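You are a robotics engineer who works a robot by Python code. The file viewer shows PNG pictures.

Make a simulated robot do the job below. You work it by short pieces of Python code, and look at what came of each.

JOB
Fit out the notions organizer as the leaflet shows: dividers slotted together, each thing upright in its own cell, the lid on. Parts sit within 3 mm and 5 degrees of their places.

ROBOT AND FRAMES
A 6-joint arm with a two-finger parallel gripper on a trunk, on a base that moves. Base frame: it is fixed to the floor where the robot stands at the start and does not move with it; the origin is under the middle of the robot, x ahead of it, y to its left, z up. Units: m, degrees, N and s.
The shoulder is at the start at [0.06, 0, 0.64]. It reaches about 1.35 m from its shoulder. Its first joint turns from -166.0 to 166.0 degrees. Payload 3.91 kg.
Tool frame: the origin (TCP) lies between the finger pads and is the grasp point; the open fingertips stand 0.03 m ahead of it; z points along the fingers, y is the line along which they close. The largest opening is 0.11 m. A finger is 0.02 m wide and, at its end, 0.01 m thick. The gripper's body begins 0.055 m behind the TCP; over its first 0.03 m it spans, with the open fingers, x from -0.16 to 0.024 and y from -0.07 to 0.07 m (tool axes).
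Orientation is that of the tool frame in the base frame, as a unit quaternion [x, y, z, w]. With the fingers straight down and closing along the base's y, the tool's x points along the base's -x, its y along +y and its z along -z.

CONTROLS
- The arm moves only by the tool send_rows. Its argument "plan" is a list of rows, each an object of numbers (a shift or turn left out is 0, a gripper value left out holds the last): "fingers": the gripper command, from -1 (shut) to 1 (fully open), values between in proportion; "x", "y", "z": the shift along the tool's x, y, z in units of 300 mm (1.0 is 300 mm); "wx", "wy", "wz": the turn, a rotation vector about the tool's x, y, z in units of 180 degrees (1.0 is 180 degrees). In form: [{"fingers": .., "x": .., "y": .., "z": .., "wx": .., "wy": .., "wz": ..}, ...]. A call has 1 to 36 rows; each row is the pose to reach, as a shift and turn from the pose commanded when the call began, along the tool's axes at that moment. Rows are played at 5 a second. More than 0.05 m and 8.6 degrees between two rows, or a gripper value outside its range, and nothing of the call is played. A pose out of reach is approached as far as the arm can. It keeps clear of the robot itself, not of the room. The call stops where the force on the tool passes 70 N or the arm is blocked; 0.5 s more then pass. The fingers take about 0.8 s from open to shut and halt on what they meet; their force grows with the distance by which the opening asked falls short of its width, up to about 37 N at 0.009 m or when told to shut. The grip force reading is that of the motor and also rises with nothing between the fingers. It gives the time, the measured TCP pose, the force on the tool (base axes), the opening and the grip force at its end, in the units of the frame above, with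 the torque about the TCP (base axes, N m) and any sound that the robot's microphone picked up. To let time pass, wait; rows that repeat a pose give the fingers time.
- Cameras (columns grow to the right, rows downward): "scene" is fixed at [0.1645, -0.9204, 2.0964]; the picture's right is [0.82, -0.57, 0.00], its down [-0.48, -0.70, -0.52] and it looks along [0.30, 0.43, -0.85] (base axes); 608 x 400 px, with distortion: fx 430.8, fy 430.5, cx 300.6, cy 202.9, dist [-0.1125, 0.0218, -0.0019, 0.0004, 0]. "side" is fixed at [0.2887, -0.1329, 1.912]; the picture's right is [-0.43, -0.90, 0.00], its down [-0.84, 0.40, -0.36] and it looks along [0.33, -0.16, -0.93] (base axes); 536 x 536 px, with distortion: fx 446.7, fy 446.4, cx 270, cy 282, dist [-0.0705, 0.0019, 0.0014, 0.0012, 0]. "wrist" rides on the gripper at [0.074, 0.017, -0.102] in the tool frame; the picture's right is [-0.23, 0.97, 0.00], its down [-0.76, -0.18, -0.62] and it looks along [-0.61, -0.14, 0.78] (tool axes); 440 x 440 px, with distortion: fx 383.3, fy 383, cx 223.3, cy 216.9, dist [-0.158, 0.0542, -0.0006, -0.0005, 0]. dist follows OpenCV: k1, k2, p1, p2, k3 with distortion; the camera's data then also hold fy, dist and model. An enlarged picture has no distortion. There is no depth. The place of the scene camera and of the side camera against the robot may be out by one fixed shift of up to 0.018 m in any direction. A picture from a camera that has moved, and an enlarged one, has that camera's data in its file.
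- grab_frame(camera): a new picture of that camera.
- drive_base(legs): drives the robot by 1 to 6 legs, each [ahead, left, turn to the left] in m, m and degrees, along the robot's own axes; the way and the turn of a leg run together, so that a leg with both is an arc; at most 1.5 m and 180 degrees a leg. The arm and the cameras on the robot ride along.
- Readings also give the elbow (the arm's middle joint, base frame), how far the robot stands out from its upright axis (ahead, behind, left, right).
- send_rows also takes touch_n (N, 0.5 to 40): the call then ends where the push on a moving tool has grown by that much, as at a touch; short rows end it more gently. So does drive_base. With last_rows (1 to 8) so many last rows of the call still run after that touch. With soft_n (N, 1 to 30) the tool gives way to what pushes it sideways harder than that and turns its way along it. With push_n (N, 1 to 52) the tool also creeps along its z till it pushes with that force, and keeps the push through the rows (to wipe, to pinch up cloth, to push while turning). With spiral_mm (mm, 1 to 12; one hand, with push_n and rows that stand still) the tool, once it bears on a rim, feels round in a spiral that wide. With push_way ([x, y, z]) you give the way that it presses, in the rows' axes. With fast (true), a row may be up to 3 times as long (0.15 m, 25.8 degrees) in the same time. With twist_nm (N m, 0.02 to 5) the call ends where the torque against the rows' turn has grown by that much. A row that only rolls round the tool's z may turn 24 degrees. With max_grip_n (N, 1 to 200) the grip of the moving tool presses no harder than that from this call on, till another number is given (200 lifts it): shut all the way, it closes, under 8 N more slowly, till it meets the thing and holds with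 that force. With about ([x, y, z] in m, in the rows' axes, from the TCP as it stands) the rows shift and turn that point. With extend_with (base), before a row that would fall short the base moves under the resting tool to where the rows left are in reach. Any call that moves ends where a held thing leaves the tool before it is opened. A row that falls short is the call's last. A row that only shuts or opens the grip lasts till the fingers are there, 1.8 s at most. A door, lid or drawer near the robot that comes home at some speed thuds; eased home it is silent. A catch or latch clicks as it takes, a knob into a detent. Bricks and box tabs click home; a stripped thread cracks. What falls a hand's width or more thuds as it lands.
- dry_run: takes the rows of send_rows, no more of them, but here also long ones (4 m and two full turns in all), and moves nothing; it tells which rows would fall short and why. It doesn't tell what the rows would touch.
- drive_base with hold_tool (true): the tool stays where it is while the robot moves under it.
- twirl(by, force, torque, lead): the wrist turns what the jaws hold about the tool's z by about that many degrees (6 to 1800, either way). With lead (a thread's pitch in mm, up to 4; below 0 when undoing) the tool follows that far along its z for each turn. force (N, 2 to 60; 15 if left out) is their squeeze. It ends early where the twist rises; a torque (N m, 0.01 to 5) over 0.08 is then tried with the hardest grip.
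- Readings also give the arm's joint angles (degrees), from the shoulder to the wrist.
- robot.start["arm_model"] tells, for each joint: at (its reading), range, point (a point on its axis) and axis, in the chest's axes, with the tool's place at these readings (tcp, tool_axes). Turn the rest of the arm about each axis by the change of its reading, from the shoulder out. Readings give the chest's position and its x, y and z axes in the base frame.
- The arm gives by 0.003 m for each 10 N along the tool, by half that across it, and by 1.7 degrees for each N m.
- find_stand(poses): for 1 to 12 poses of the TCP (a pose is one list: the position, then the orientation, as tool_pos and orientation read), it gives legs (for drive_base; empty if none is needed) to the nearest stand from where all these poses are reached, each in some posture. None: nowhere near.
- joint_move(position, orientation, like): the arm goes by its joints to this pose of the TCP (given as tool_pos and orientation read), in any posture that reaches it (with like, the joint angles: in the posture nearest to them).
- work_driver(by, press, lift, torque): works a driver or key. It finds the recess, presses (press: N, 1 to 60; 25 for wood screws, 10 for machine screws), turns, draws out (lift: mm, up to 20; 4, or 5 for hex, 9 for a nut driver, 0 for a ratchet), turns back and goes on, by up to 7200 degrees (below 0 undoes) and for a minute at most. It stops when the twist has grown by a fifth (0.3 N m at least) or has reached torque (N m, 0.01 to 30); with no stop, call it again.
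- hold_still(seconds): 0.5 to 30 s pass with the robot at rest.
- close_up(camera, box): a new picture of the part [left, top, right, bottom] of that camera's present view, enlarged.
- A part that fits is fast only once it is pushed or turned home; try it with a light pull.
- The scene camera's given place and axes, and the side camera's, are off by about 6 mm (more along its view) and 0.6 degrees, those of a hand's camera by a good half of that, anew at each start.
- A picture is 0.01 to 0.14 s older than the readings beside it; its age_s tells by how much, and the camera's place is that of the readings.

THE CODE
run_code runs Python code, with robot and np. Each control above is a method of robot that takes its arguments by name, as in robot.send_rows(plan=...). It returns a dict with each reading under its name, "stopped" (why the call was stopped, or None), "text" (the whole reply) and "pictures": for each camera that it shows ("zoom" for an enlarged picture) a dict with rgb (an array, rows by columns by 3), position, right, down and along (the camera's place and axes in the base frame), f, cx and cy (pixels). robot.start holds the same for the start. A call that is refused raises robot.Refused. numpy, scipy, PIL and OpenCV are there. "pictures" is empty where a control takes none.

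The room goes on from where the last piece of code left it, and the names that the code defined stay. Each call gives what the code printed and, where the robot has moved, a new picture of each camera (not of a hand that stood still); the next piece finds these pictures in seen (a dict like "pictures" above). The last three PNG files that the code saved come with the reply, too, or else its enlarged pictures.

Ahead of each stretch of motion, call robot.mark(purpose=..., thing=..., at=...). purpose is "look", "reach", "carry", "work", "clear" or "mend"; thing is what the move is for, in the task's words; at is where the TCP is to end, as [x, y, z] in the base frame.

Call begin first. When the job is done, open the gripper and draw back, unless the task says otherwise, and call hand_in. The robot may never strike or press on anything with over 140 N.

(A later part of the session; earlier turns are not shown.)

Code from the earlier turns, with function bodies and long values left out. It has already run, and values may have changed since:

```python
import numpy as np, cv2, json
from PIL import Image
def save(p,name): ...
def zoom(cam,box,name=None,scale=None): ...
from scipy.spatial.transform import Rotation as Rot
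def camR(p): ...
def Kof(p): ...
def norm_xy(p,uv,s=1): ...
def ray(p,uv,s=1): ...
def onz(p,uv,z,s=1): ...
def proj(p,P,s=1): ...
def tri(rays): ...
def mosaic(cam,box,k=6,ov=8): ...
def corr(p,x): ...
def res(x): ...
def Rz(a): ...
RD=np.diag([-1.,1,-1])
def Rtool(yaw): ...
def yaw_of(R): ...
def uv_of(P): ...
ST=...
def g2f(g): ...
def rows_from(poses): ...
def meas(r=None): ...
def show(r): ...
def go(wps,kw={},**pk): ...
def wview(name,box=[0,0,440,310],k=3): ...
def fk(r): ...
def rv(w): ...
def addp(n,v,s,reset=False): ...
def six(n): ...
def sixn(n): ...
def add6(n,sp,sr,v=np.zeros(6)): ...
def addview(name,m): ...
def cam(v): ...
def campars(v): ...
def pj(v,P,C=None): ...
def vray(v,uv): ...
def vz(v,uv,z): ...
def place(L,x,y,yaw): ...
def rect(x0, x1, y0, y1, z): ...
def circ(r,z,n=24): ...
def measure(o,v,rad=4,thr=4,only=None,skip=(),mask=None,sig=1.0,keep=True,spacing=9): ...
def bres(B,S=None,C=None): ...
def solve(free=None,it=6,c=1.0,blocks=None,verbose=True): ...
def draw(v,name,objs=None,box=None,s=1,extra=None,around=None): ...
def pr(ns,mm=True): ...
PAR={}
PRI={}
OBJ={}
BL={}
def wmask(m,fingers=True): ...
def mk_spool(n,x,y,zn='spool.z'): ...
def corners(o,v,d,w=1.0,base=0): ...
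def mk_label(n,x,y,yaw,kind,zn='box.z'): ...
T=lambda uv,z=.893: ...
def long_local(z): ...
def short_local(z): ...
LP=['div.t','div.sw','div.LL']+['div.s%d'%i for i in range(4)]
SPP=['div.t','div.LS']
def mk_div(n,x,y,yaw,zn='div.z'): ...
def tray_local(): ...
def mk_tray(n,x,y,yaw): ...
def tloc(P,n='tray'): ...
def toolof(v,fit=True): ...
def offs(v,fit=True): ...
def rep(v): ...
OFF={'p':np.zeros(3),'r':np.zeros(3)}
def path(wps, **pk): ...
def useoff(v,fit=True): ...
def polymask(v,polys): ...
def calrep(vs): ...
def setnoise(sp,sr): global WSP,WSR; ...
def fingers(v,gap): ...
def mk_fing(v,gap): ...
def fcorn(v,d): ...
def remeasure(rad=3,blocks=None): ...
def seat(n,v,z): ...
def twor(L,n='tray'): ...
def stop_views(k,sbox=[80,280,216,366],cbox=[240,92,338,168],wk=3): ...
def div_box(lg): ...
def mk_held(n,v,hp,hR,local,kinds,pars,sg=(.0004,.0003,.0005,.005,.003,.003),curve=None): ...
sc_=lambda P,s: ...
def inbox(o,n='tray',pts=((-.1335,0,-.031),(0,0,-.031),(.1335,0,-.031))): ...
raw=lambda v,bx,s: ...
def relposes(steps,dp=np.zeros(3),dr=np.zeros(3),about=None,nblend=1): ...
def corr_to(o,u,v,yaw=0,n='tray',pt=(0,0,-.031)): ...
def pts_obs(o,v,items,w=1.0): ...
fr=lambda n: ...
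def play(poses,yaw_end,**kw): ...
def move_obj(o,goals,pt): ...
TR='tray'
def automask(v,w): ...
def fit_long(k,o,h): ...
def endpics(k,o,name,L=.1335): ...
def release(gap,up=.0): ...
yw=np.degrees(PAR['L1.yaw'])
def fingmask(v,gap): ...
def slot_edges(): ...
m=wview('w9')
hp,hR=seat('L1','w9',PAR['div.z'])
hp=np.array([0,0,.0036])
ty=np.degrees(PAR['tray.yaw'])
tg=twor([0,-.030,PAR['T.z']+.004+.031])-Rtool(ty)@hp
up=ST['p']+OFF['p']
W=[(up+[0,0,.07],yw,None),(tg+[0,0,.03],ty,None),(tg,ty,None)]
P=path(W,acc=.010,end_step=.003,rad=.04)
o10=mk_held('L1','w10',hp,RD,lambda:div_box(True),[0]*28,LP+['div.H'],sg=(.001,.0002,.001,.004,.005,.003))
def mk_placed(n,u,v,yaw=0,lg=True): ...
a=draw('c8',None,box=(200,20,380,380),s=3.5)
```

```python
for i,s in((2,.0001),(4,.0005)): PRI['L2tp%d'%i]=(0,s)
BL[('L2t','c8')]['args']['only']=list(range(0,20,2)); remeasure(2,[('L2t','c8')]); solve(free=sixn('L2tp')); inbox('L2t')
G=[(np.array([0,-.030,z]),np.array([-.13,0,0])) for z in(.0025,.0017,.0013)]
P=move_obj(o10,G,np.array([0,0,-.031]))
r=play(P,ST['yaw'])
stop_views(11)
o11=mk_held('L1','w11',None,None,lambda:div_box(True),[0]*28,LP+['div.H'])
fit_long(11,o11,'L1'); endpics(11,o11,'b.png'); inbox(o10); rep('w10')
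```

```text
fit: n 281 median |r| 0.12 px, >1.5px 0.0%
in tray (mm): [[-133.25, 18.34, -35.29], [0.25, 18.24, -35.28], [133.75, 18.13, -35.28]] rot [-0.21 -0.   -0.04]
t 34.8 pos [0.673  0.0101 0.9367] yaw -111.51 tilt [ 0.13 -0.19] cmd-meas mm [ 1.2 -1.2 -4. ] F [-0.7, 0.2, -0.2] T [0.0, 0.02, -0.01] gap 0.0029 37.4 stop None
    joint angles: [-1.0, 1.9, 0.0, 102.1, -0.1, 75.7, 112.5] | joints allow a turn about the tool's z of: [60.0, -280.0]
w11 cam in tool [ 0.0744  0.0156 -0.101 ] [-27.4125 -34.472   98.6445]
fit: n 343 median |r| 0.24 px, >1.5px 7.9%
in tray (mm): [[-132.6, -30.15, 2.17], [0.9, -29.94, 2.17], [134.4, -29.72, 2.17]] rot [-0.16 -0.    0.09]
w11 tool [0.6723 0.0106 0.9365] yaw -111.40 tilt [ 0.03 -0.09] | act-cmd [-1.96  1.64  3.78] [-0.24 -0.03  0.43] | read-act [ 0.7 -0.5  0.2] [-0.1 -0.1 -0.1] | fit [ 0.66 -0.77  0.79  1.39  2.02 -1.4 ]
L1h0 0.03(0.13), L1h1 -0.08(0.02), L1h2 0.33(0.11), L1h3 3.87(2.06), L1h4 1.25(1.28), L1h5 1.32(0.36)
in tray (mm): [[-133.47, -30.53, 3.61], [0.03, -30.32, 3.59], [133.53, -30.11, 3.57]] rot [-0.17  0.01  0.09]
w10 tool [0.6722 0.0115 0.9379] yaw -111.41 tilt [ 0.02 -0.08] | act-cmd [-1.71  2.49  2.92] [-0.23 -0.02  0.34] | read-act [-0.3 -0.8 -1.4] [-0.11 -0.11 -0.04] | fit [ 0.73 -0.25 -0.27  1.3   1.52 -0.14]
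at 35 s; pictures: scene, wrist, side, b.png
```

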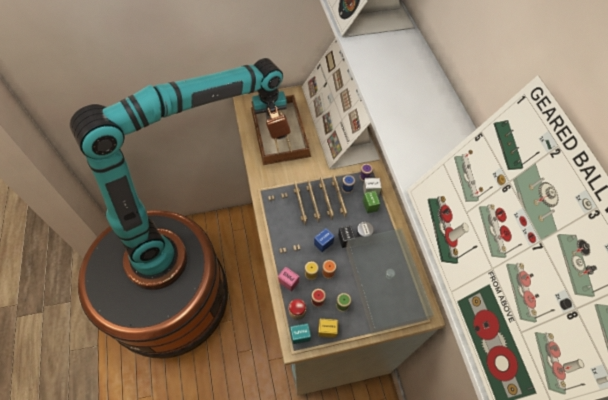

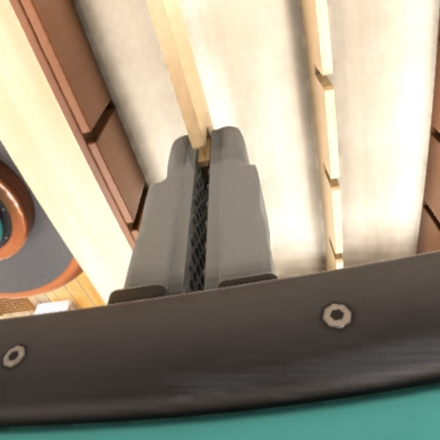

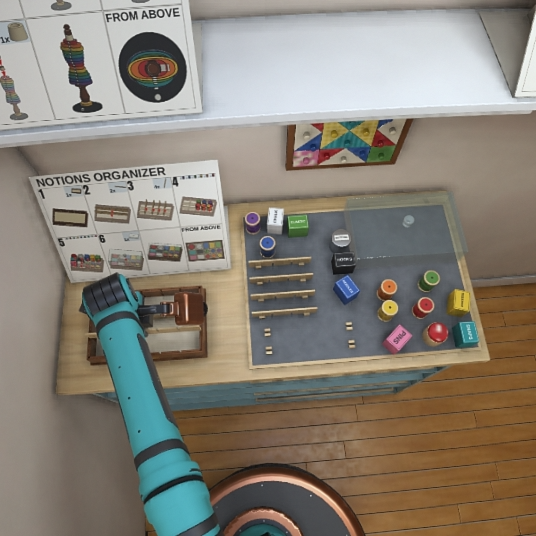

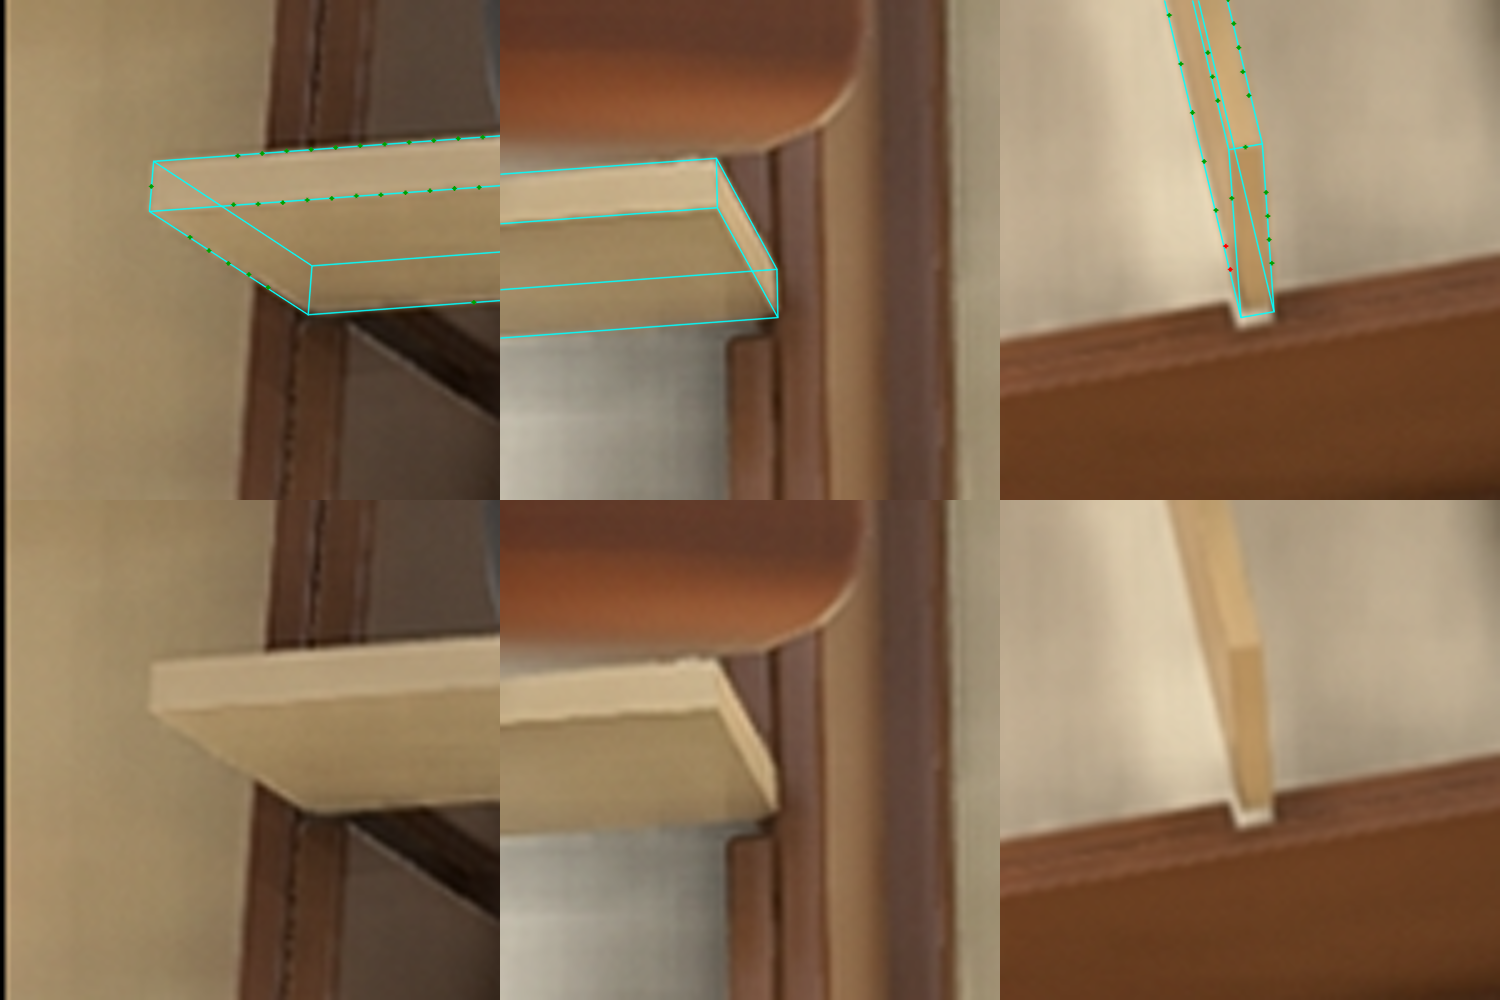

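```python
r=robot.hold_still(seconds=1.5); ST['last']=r; show(r)
stop_views(12)
o12=mk_held('L1','w12',None,None,lambda:div_box(True),[0]*28,LP+['div.H'])
fit_long(12,o12,'L1')
```

```text
t 36.3 pos [0.6729 0.0101 0.9366] yaw -111.51 tilt [ 0.13 -0.19] cmd-meas mm [ 1.3 -1.2 -3.9] F [-1.0, 0.7, -0.5] T [0.01, 0.03, -0.01] gap 0.0029 37.4 stop None
    mean force: [0.04, 0.05, -0.25] | joint angles: [-1.0, 1.9, 0.0, 102.1, -0.1, 75.7, 112.5]
w12 cam in tool [ 0.0744  0.0156 -0.101 ] [-27.4184 -34.4812  98.6419]
fit: n 456 median |r| 0.21 px, >1.5px 5.0%
in tray (mm): [[-132.48, -30.28, 2.0], [1.02, -30.05, 2.02], [134.52, -29.82, 2.04]] rot [-0.19 -0.01  0.1 ]
w12 tool [0.6721 0.0105 0.9363] yaw -111.40 tilt [ 0.02 -0.09] | act-cmd [-2.1   1.58  3.63] [-0.24 -0.02  0.44] | read-act [ 0.8 -0.4  0.3] [-0.1  -0.11 -0.11] | fit [ 0.64 -0.83  0.73  1.5   2.04 -1.31]
L1h0 0.03(0.09), L1h1 -0.08(0.02), L1h2 0.32(0.08), L1h3 4.22(1.76), L1h4 1.21(1.04), L1h5 1.36(0.28)
at 36 s; pictures: scene, wrist, side, 287_zoom.png, 288_zoom.png, 289_zoom.png
```

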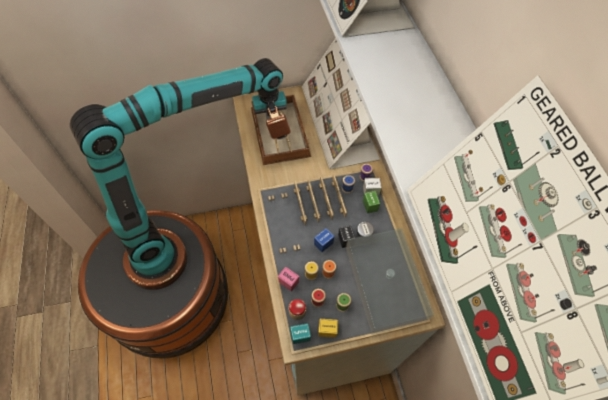

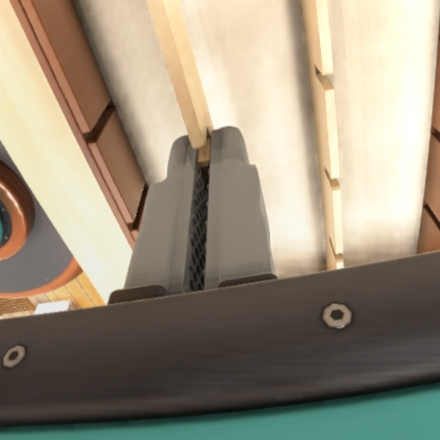

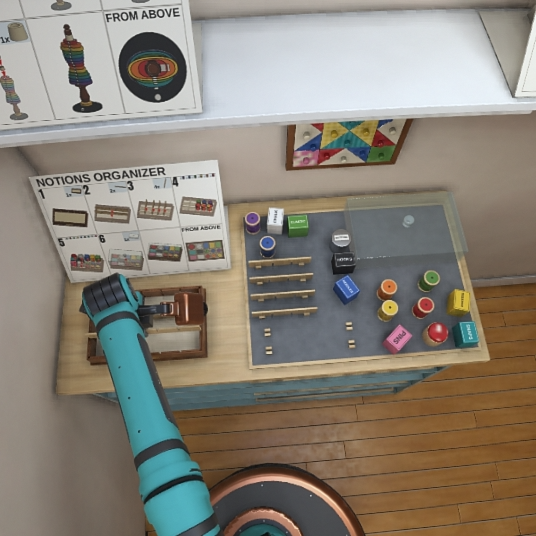

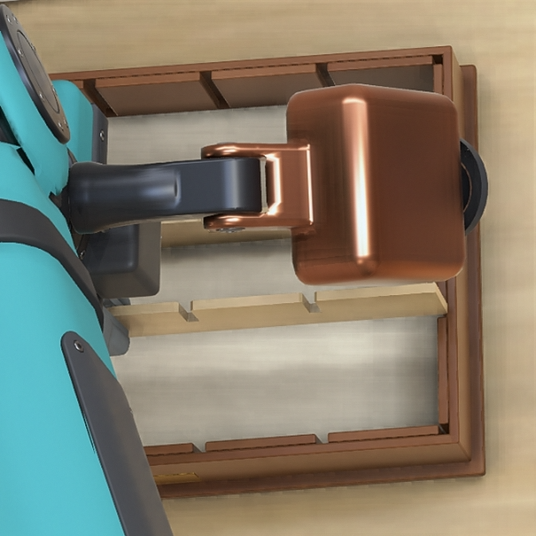

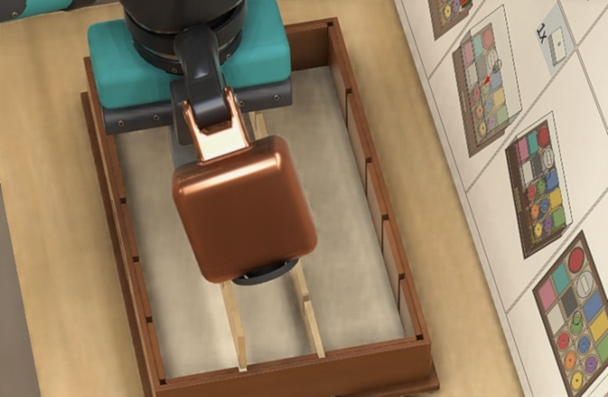

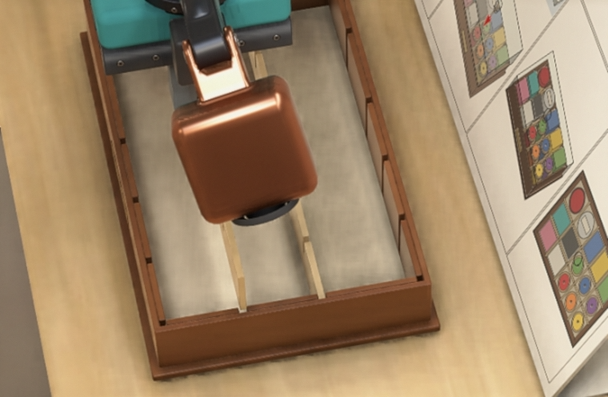

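```python
def nudge(steps_uvz,yaw=0,**kw):
    P=[]
    for i,q in enumerate(steps_uvz):
        d=twor([q[0],q[1],q[2]],TR)-twor([0,0,0],TR); P.append((ST['p']+d,Rz(yaw)@ST['R'],None))
    return play(P,ST['yaw']+yaw,**kw)
r=nudge([(-.0004,0,-.0002),(-.0008,0,-.0004),(-.0008,0,-.0004)],yaw=-.05)
stop_views(13)
o13=mk_held('L1','w13',None,None,lambda:div_box(True),[0]*28,LP+['div.H'])
fit_long(13,o13,'L1'); endpics(13,o13,'b.png')
```

```text
t 37.1 pos [0.6709 0.0112 0.9342] yaw -111.51 tilt [ 0.13 -0.19] cmd-meas mm [ 3.6 -1.5 -1.9] F [-0.4, 0.3, -0.3] T [0.0, -0.03, -0.01] gap 0.0029 36.9 stop None
    joint angles: [-1.1, 1.9, 0.0, 102.2, -0.1, 75.5, 112.6] | joints allow a turn about the tool's z of: [60.0, -280.0]
w13 cam in tool [ 0.0746  0.0189 -0.1022] [-27.2823 -34.4133  98.633 ]
fit: n 589 median |r| 0.19 px, >1.5px 4.9%
in tray (mm): [[-133.11, -30.35, 0.86], [0.39, -30.14, 0.81], [133.89, -29.93, 0.76]] rot [-0.18  0.02  0.09]
w13 tool [0.6723 0.0111 0.9351] yaw -111.41 tilt [ 0.04 -0.07] | act-cmd [-2.25  1.45  2.82] [-0.22 -0.04  0.48] | read-act [-1.4  0.1 -0.9] [-0.12 -0.09 -0.1 ] | fit [-0.35 -0.36  0.76 -0.44  1.93 -1.73]
L1h0 0.02(0.08), L1h1 -0.08(0.02), L1h2 0.32(0.07), L1h3 4.25(1.55), L1h4 1.20(0.89), L1h5 1.35(0.24)
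at 37 s; pictures: scene, wrist, side, b.png
```

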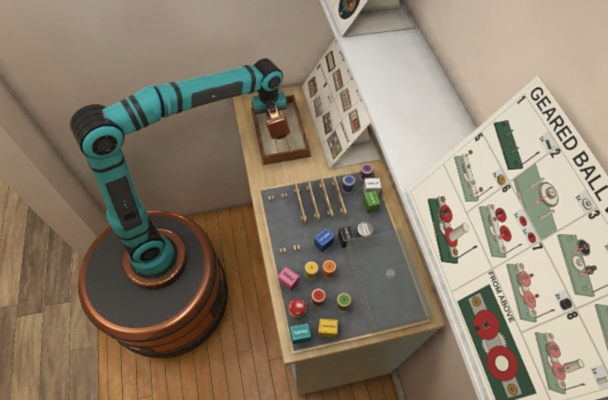

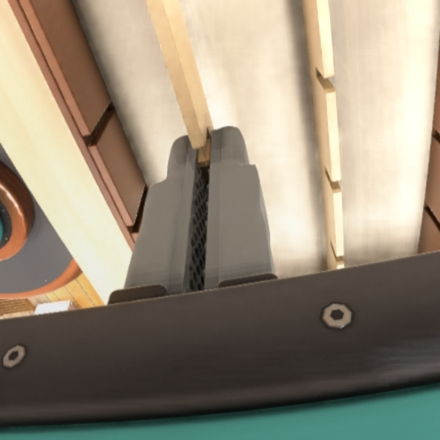

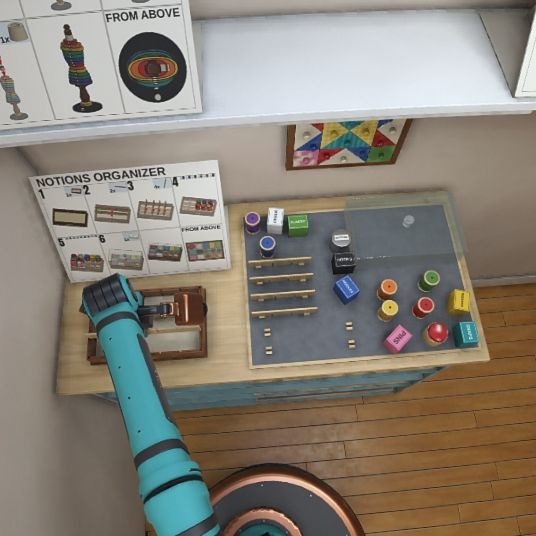

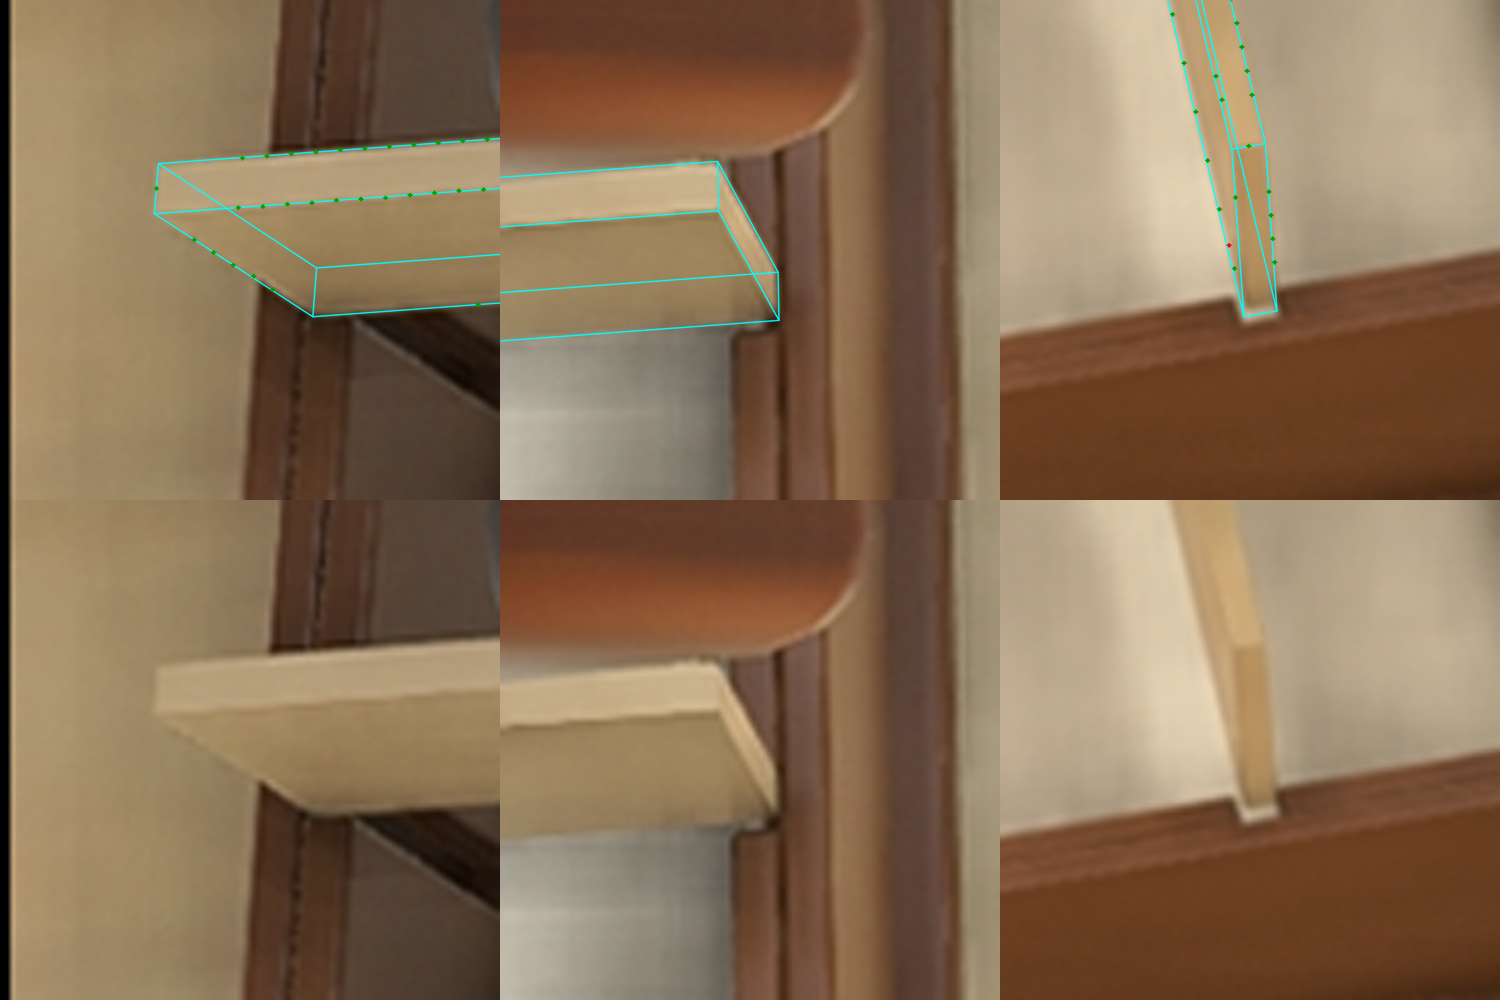

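```python
OFF['p']=np.array([-.0022,.0015,.003])
r=nudge([(-.0004,.0001,-.0001),(-.0004,.0001,-.0004),(-.0004,.0001,-.001),(-.0004,.0001,-.002),(-.0004,.0001,-.003),(-.0004,.0001,-.0045),(-.0004,.0001,-.006)],touch_n=2.2)
def quick(name='a.png'):
    a=mosaic('side',[80,300,166,366],6); b=mosaic('side',[130,300,216,366],6); c=mosaic('scene',[250,130,320,170],6); w=zoom('wrist',[130,20,280,170])
    f=lambda im:cv2.resize(np.asarray(im,np.uint8),(650,int(650*im.shape[0]/im.shape[1])),interpolation=cv2.INTER_CUBIC)
    L=np.vstack([f(a['rgb']),f(w['rgb'])]);R=np.vstack([f(b['rgb']),f(c['rgb'])]); H=max(len(L),len(R))
    Image.fromarray(np.hstack([np.pad(x,((0,H-len(x)),(0,0),(0,0))) for x in(L,R)])).save(name)
quick()
```

```text
t 39.0 pos [0.672  0.0115 0.9293] yaw -111.51 tilt [ 0.13 -0.19] cmd-meas mm [ 2.8 -1.5 -3. ] F [-0.3, 0.5, 0.2] T [-0.02, -0.01, -0.04] gap 0.0029 37.4 stop None
    joint angles: [-1.1, 2.0, 0.0, 102.6, -0.1, 75.0, 112.6] | joints allow a turn about the tool's z of: [60.0, -280.0]
at 39 s; pictures: scene, wrist, side, a.png
```

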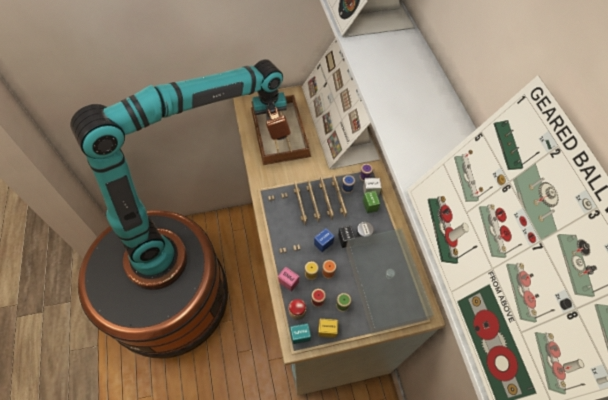

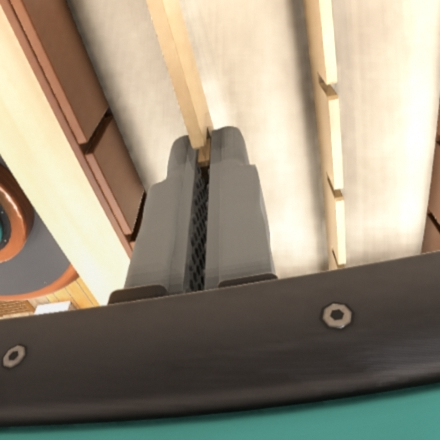

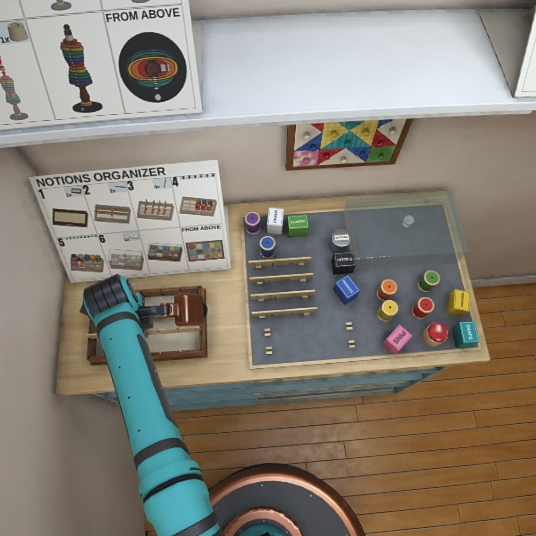

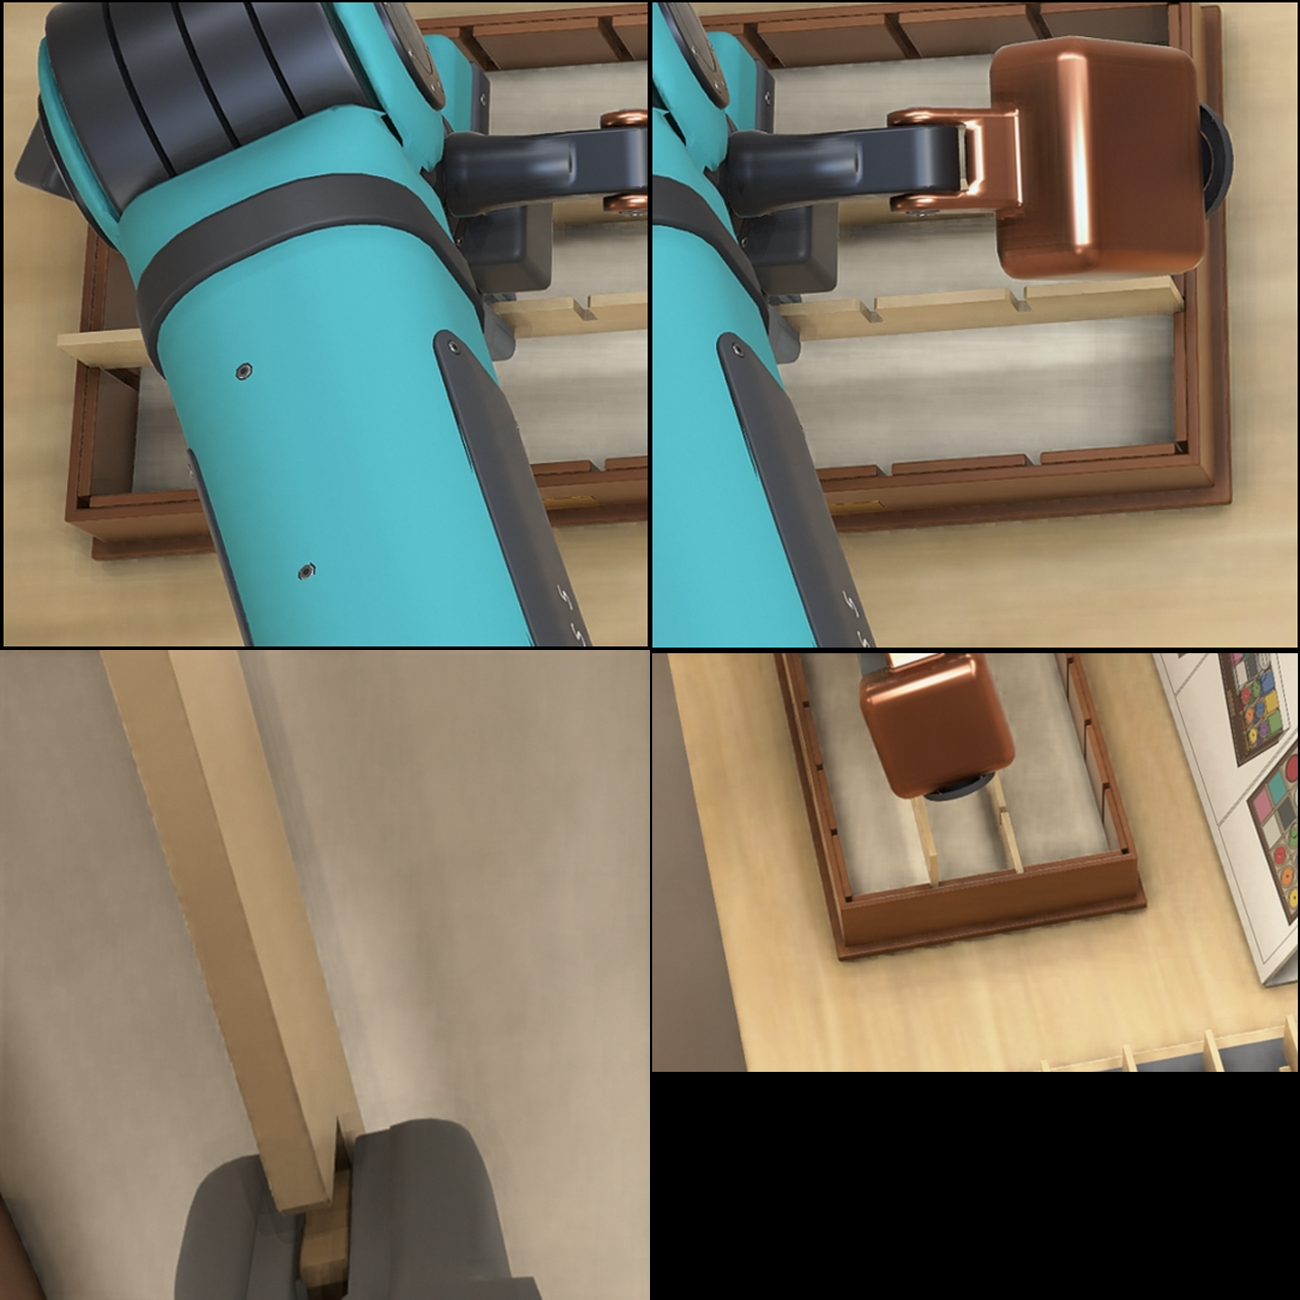

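```python
P=relposes([.003,.004,.004,.004,.004,.004,.003,.002,.0015,.001,.001,.0005])
robot.mark(purpose='carry',thing='long divider',at=[.672,.011,.899])
r=play(P,ST['yaw'],touch_n=9)
quick()
```

```text
t 41.5 pos [0.6727 0.0131 0.899 ] yaw -111.51 tilt [ 0.13 -0.19] cmd-meas mm [ 2.1 -3.1 -4.7] F [-0.4, -2.1, 1.7] T [0.13, -0.04, -0.04] gap 0.0029 36.5 stop None
    joint angles: [-1.2, 2.7, 0.0, 105.2, -0.1, 71.8, 112.7] | joints allow a turn about the tool's z of: [60.0, -280.0]
at 42 s; pictures: scene, wrist, side, a.png
```

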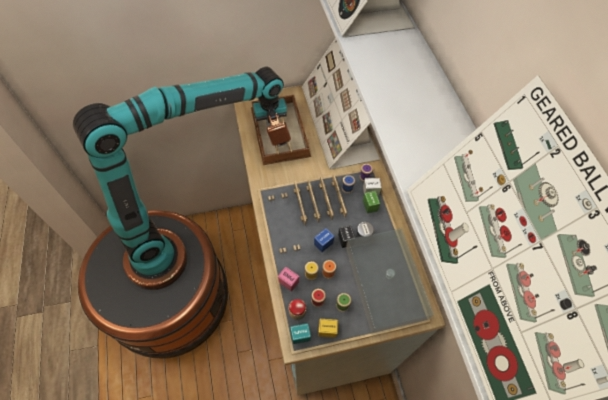

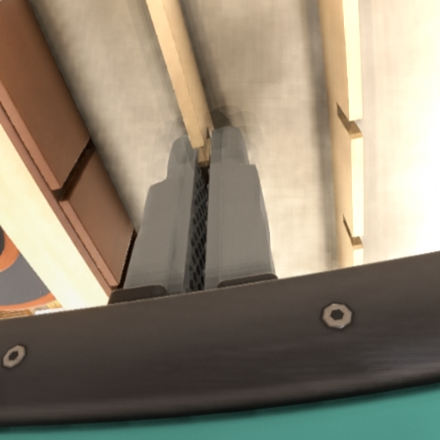

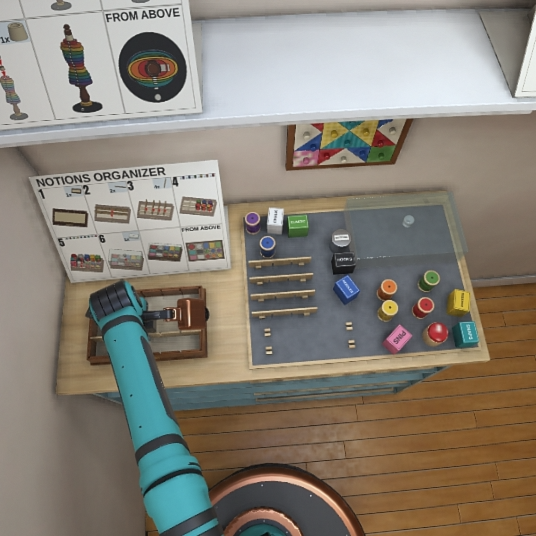

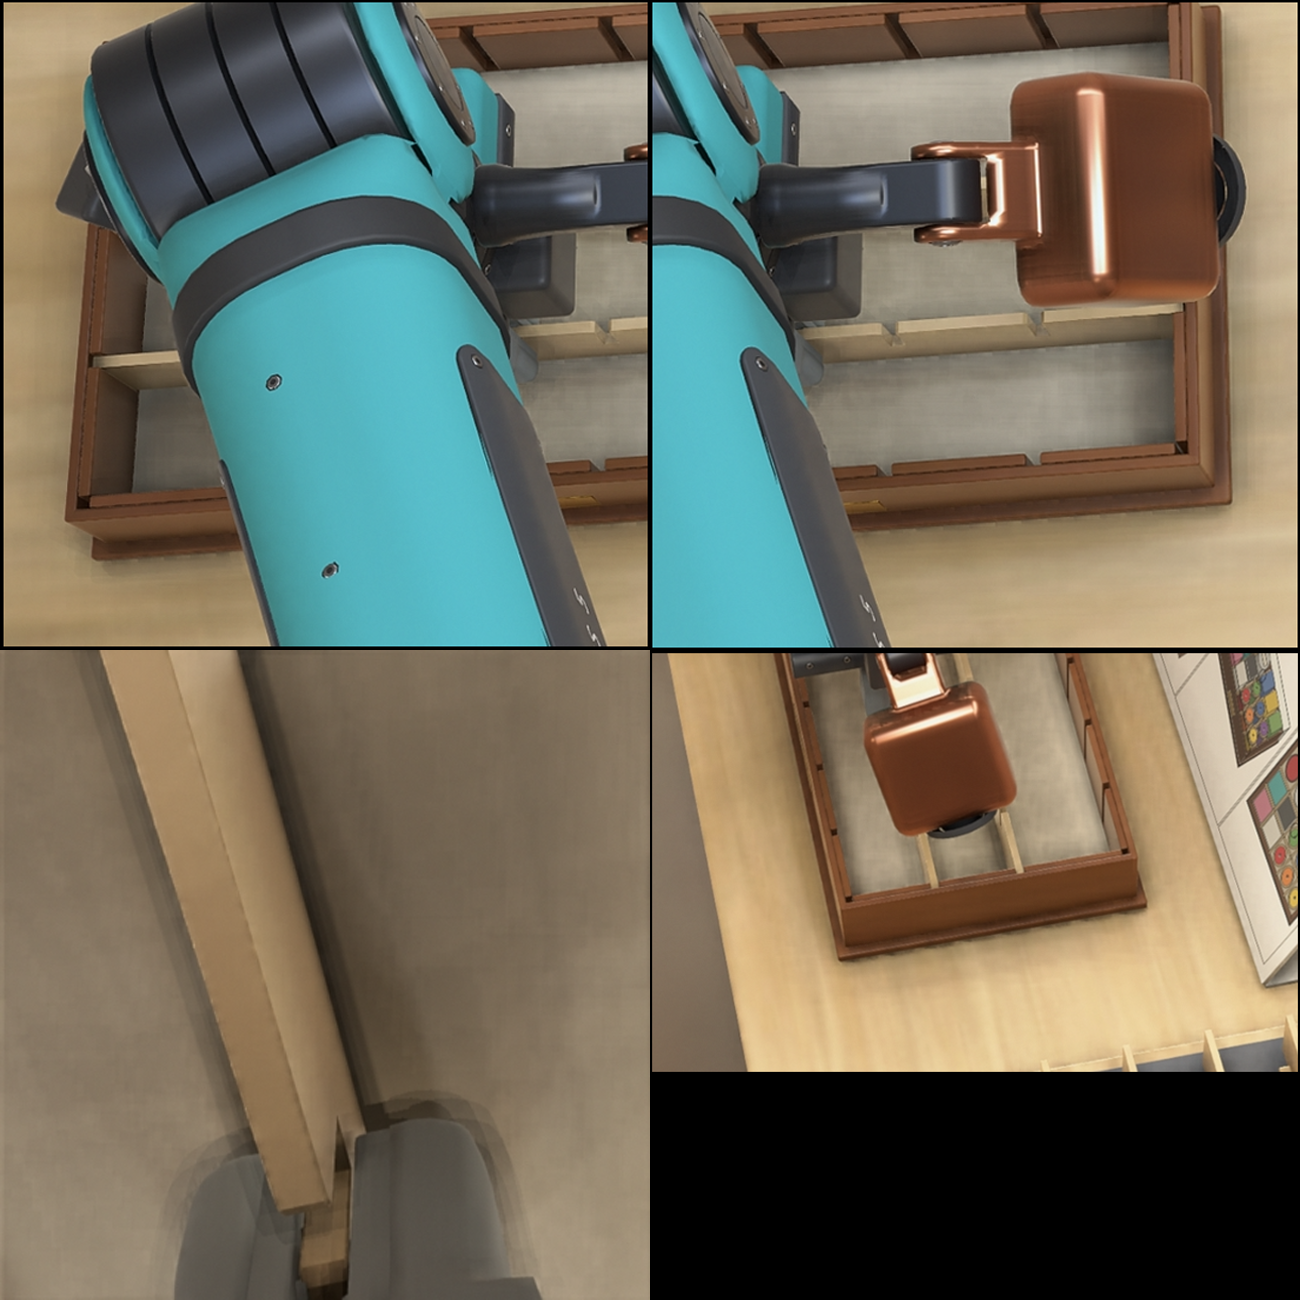

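```python
robot.mark(purpose='clear',thing='long divider',at=[.672,.011,.95])
r=play(release(.02,.001),ST['yaw'])
def reach_short(n,off=(-.0012,.0011,.003)):
    OFF['p']=np.array(off);OFF['r']=np.radians([-.12,0,.15])
    ly=np.degrees(PAR[n+'.yaw']); yw=(ly+180+180)%360-180      # nose toward the wide end
    tg=np.array([PAR[n+'.x'],PAR[n+'.y'],.899])+.003*Rz(ly)[:,0]; print(tg,yw)
    robot.mark(purpose='reach',thing='short divider',at=[float(x) for x in tg])
    here=ST['p']+OFF['p']; y0=ST['yaw']
    return go([(np.r_[here[:2],.965],y0,.022),(np.r_[tg[:2],.965],yw,.022),(tg,yw,.02)],rad=.035,end_step=.005),tg,yw
r,tg,yw=reach_short('S1')
stop_views(14); fingmask('w14',.0204); rep('w14')
mk_placed('L1t',0,-.030)
draw('w14','a.png',objs=['S1','S2','S3','mat','needles']); draw('s14','b.png',objs=['tray','L1t','L2t'],s=1.7)
```

```text
t 42.2 pos [0.673  0.012  0.8969] yaw -112.02 tilt [ 0.06 -0.1 ] cmd-meas mm [ 1.8 -2.  -1.6] F [-0.2, 0.2, 0.2] T [-0.04, -0.02, 0.03] gap 0.0202 0.1 stop None
    joint angles: [-1.1, 2.7, 0.0, 105.2, -0.1, 71.8, 113.1] | joints allow a turn about the tool's z of: [60.0, -280.0]
[ 0.583  -0.3113  0.899 ] -111.36577069754247
t 46.0 pos [ 0.5829 -0.3122  0.8989] yaw -111.44 tilt [0.22 0.29] cmd-meas mm [ 1.3 -0.2 -2.9] F [-0.1, -0.3, -0.5] T [-0.02, -0.06, 0.0] gap 0.0211 0.0 stop None
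    joint angles: [31.0, 2.3, 0.0, 105.6, 0.4, 71.8, 80.3] | joints allow a turn about the tool's z of: [90.0, -250.0]
w14 cam in tool [ 0.0749  0.0174 -0.102 ] [-27.607  -34.4828  98.818 ]
w14 tool [ 0.5837 -0.3116  0.899 ] yaw -111.40 tilt [0.33 0.13] | act-cmd [-0.58  0.86  3.01] [ 0.01 -0.33  0.11] | read-act [-0.8 -0.6 -0.1] [ 0.16  0.11 -0.04] | fit [0. 0. 0. 0. 0. 0.]
at 46 s; pictures: scene, wrist, side, a.png, b.png
```

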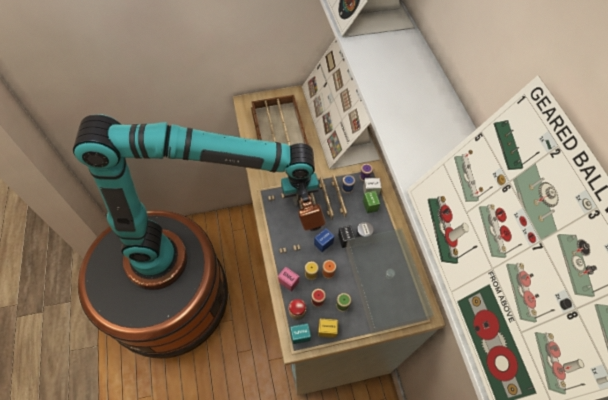

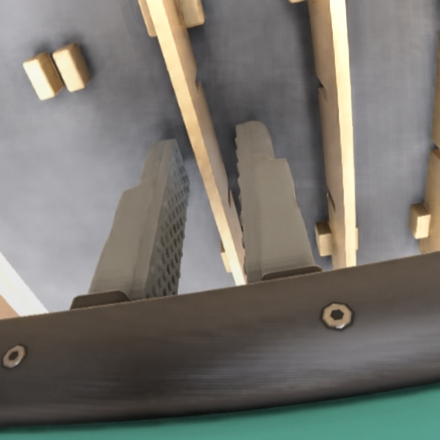

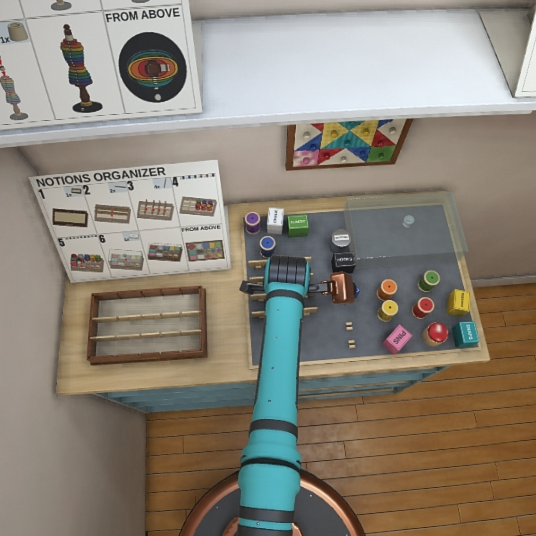

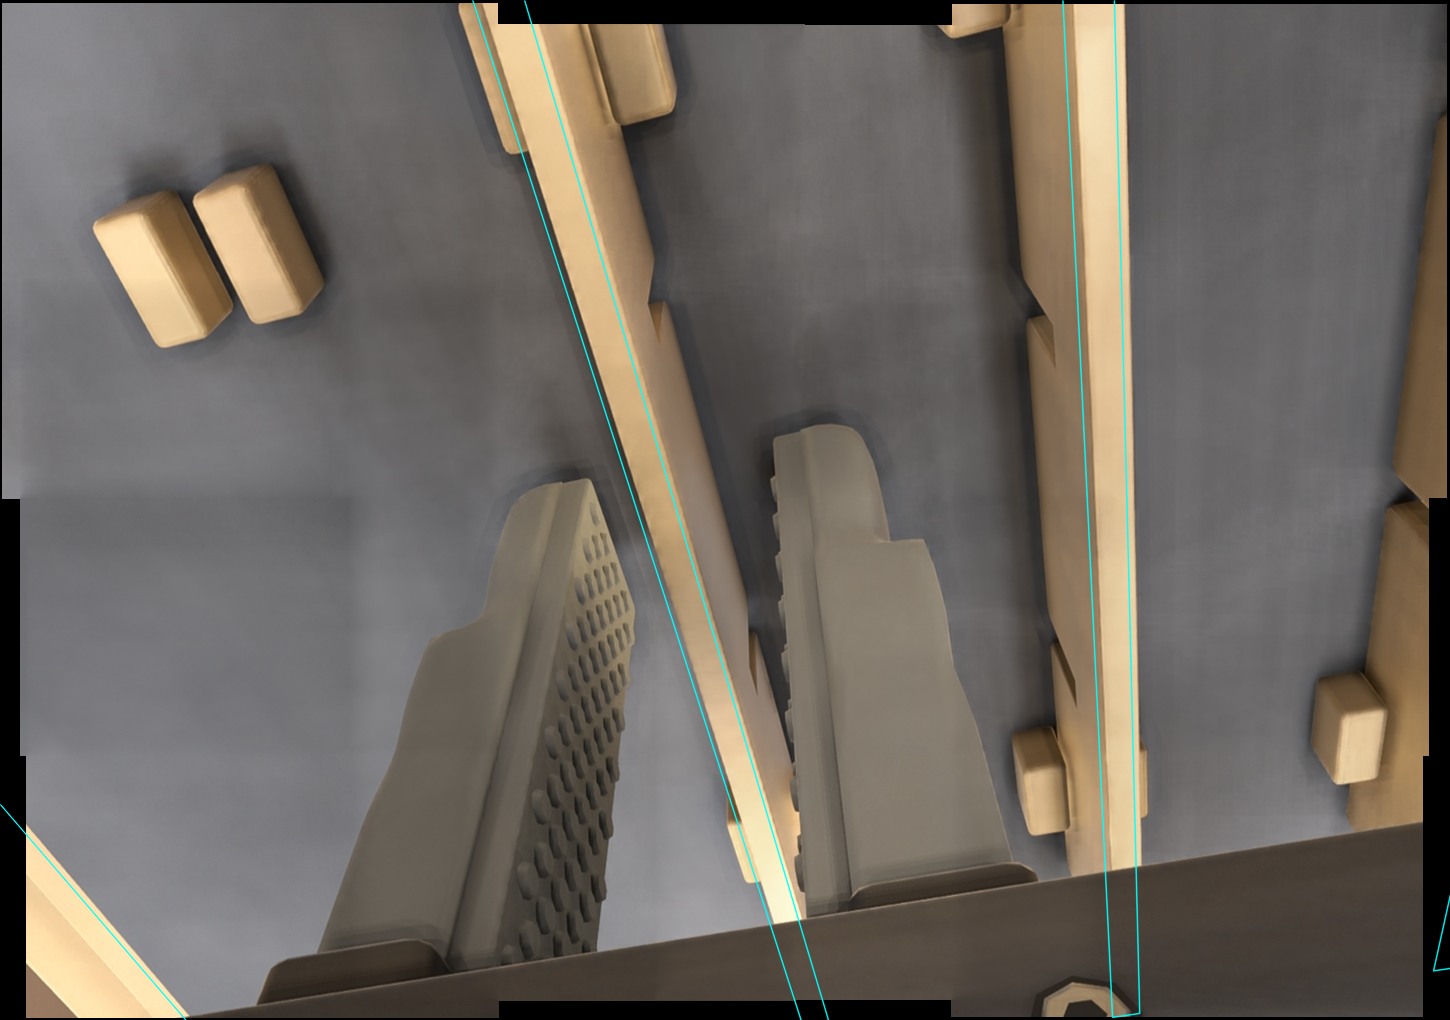

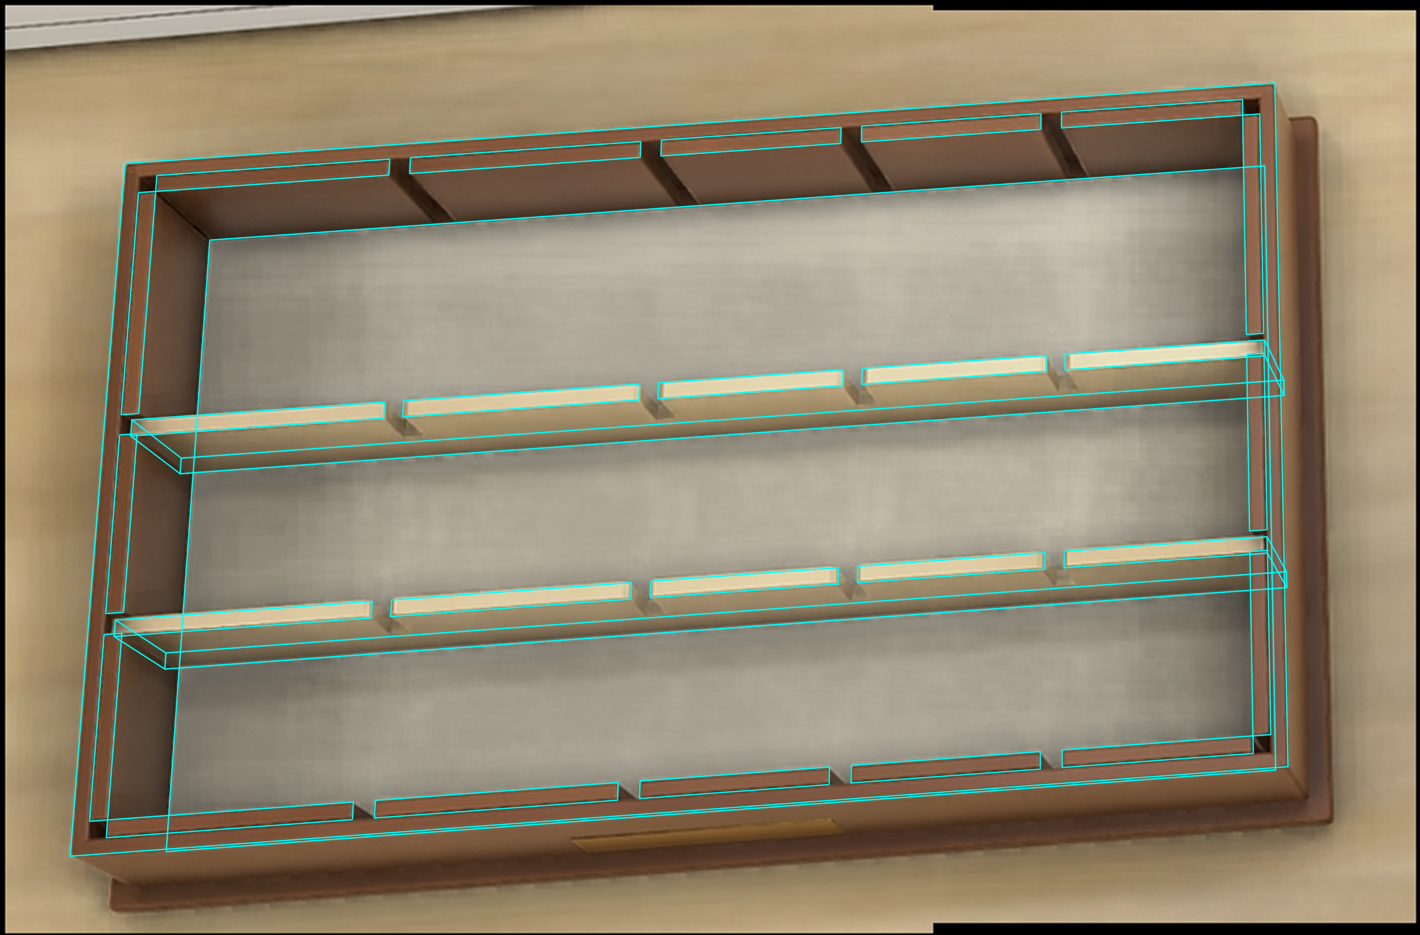

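```python
for n in('L1t','L2t'):
    for i,s in((2,.0001),(4,.0005)): PRI[n+'p%d'%i]=(0,s)
    for k in [k for k in BL if k[0]==n]: BL.pop(k)
    for rad in(3,2):
        measure(n,'s14',rad=rad,thr=2,only=list(range(20))+[20],skip=[17],spacing=6);measure(n,'c14',rad=rad,thr=2,only=list(range(0,20,2)),spacing=6);solve(free=sixn(n+'p'),verbose=False)
    inbox(n)
addp('div.ss',.0048,.0004)
_div_box0=div_box
def div_box(lg):
    S=_div_box0(lg)
    if lg: return S
    H=PAR['div.H']; t=PAR['div.t']/2
    return np.concatenate([S,[[(x+sx*PAR['div.ss']/2,sy*t,-H+.002),(x+sx*PAR['div.ss']/2,sy*t,-H/2-.001)] for x in(-.018,.030) for sx in(-1,1) for sy in(-1,1)]])
RS=np.diag([1.,-1,-1])
robot.mark(purpose='reach',thing='short divider',at=[float(x) for x in tg])
r=play(release(0.0),ST['yaw'])
m=wview('w15'); addview('w15',m); fingmask('w15',.003)
hp=np.array([-.003,0,.0042])
o15=mk_held('S1','w15',hp,RS,lambda:div_box(False),[0]*20,SPP+['div.H','div.ss'],sg=(.0015,.0002,.0015,.004,.005,.003))
draw('w15','a.png',objs=[o15,'S2'],box=(400,0,1200,900),s=1.5)
```

```text
in tray (mm): [[-133.86, -29.63, -35.28], [-0.36, -29.68, -35.28], [133.14, -29.73, -35.28]] rot [-0.23  0.   -0.02]
in tray (mm): [[-132.93, 18.37, -35.26], [0.57, 18.24, -35.26], [134.07, 18.12, -35.26]] rot [-0.18  0.   -0.06]
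t 47.1 pos [ 0.5829 -0.3127  0.8985] yaw -111.44 tilt [0.22 0.29] cmd-meas mm [ 1.3  0.3 -2.5] F [0.6, -1.1, -0.3] T [0.0, 0.01, -0.02] gap 0.003 36.9 stop None
    mean force: [0.26, -0.13, 0.13] | joint angles: [31.1, 2.4, 0.0, 105.6, 0.4, 71.9, 80.2] | joints allow a turn about the tool's z of: [90.0, -250.0]
w15 cam in tool [ 0.0749  0.0176 -0.102 ] [-27.5367 -34.5354  98.7872]
at 47 s; pictures: scene, wrist, side, a.png
```

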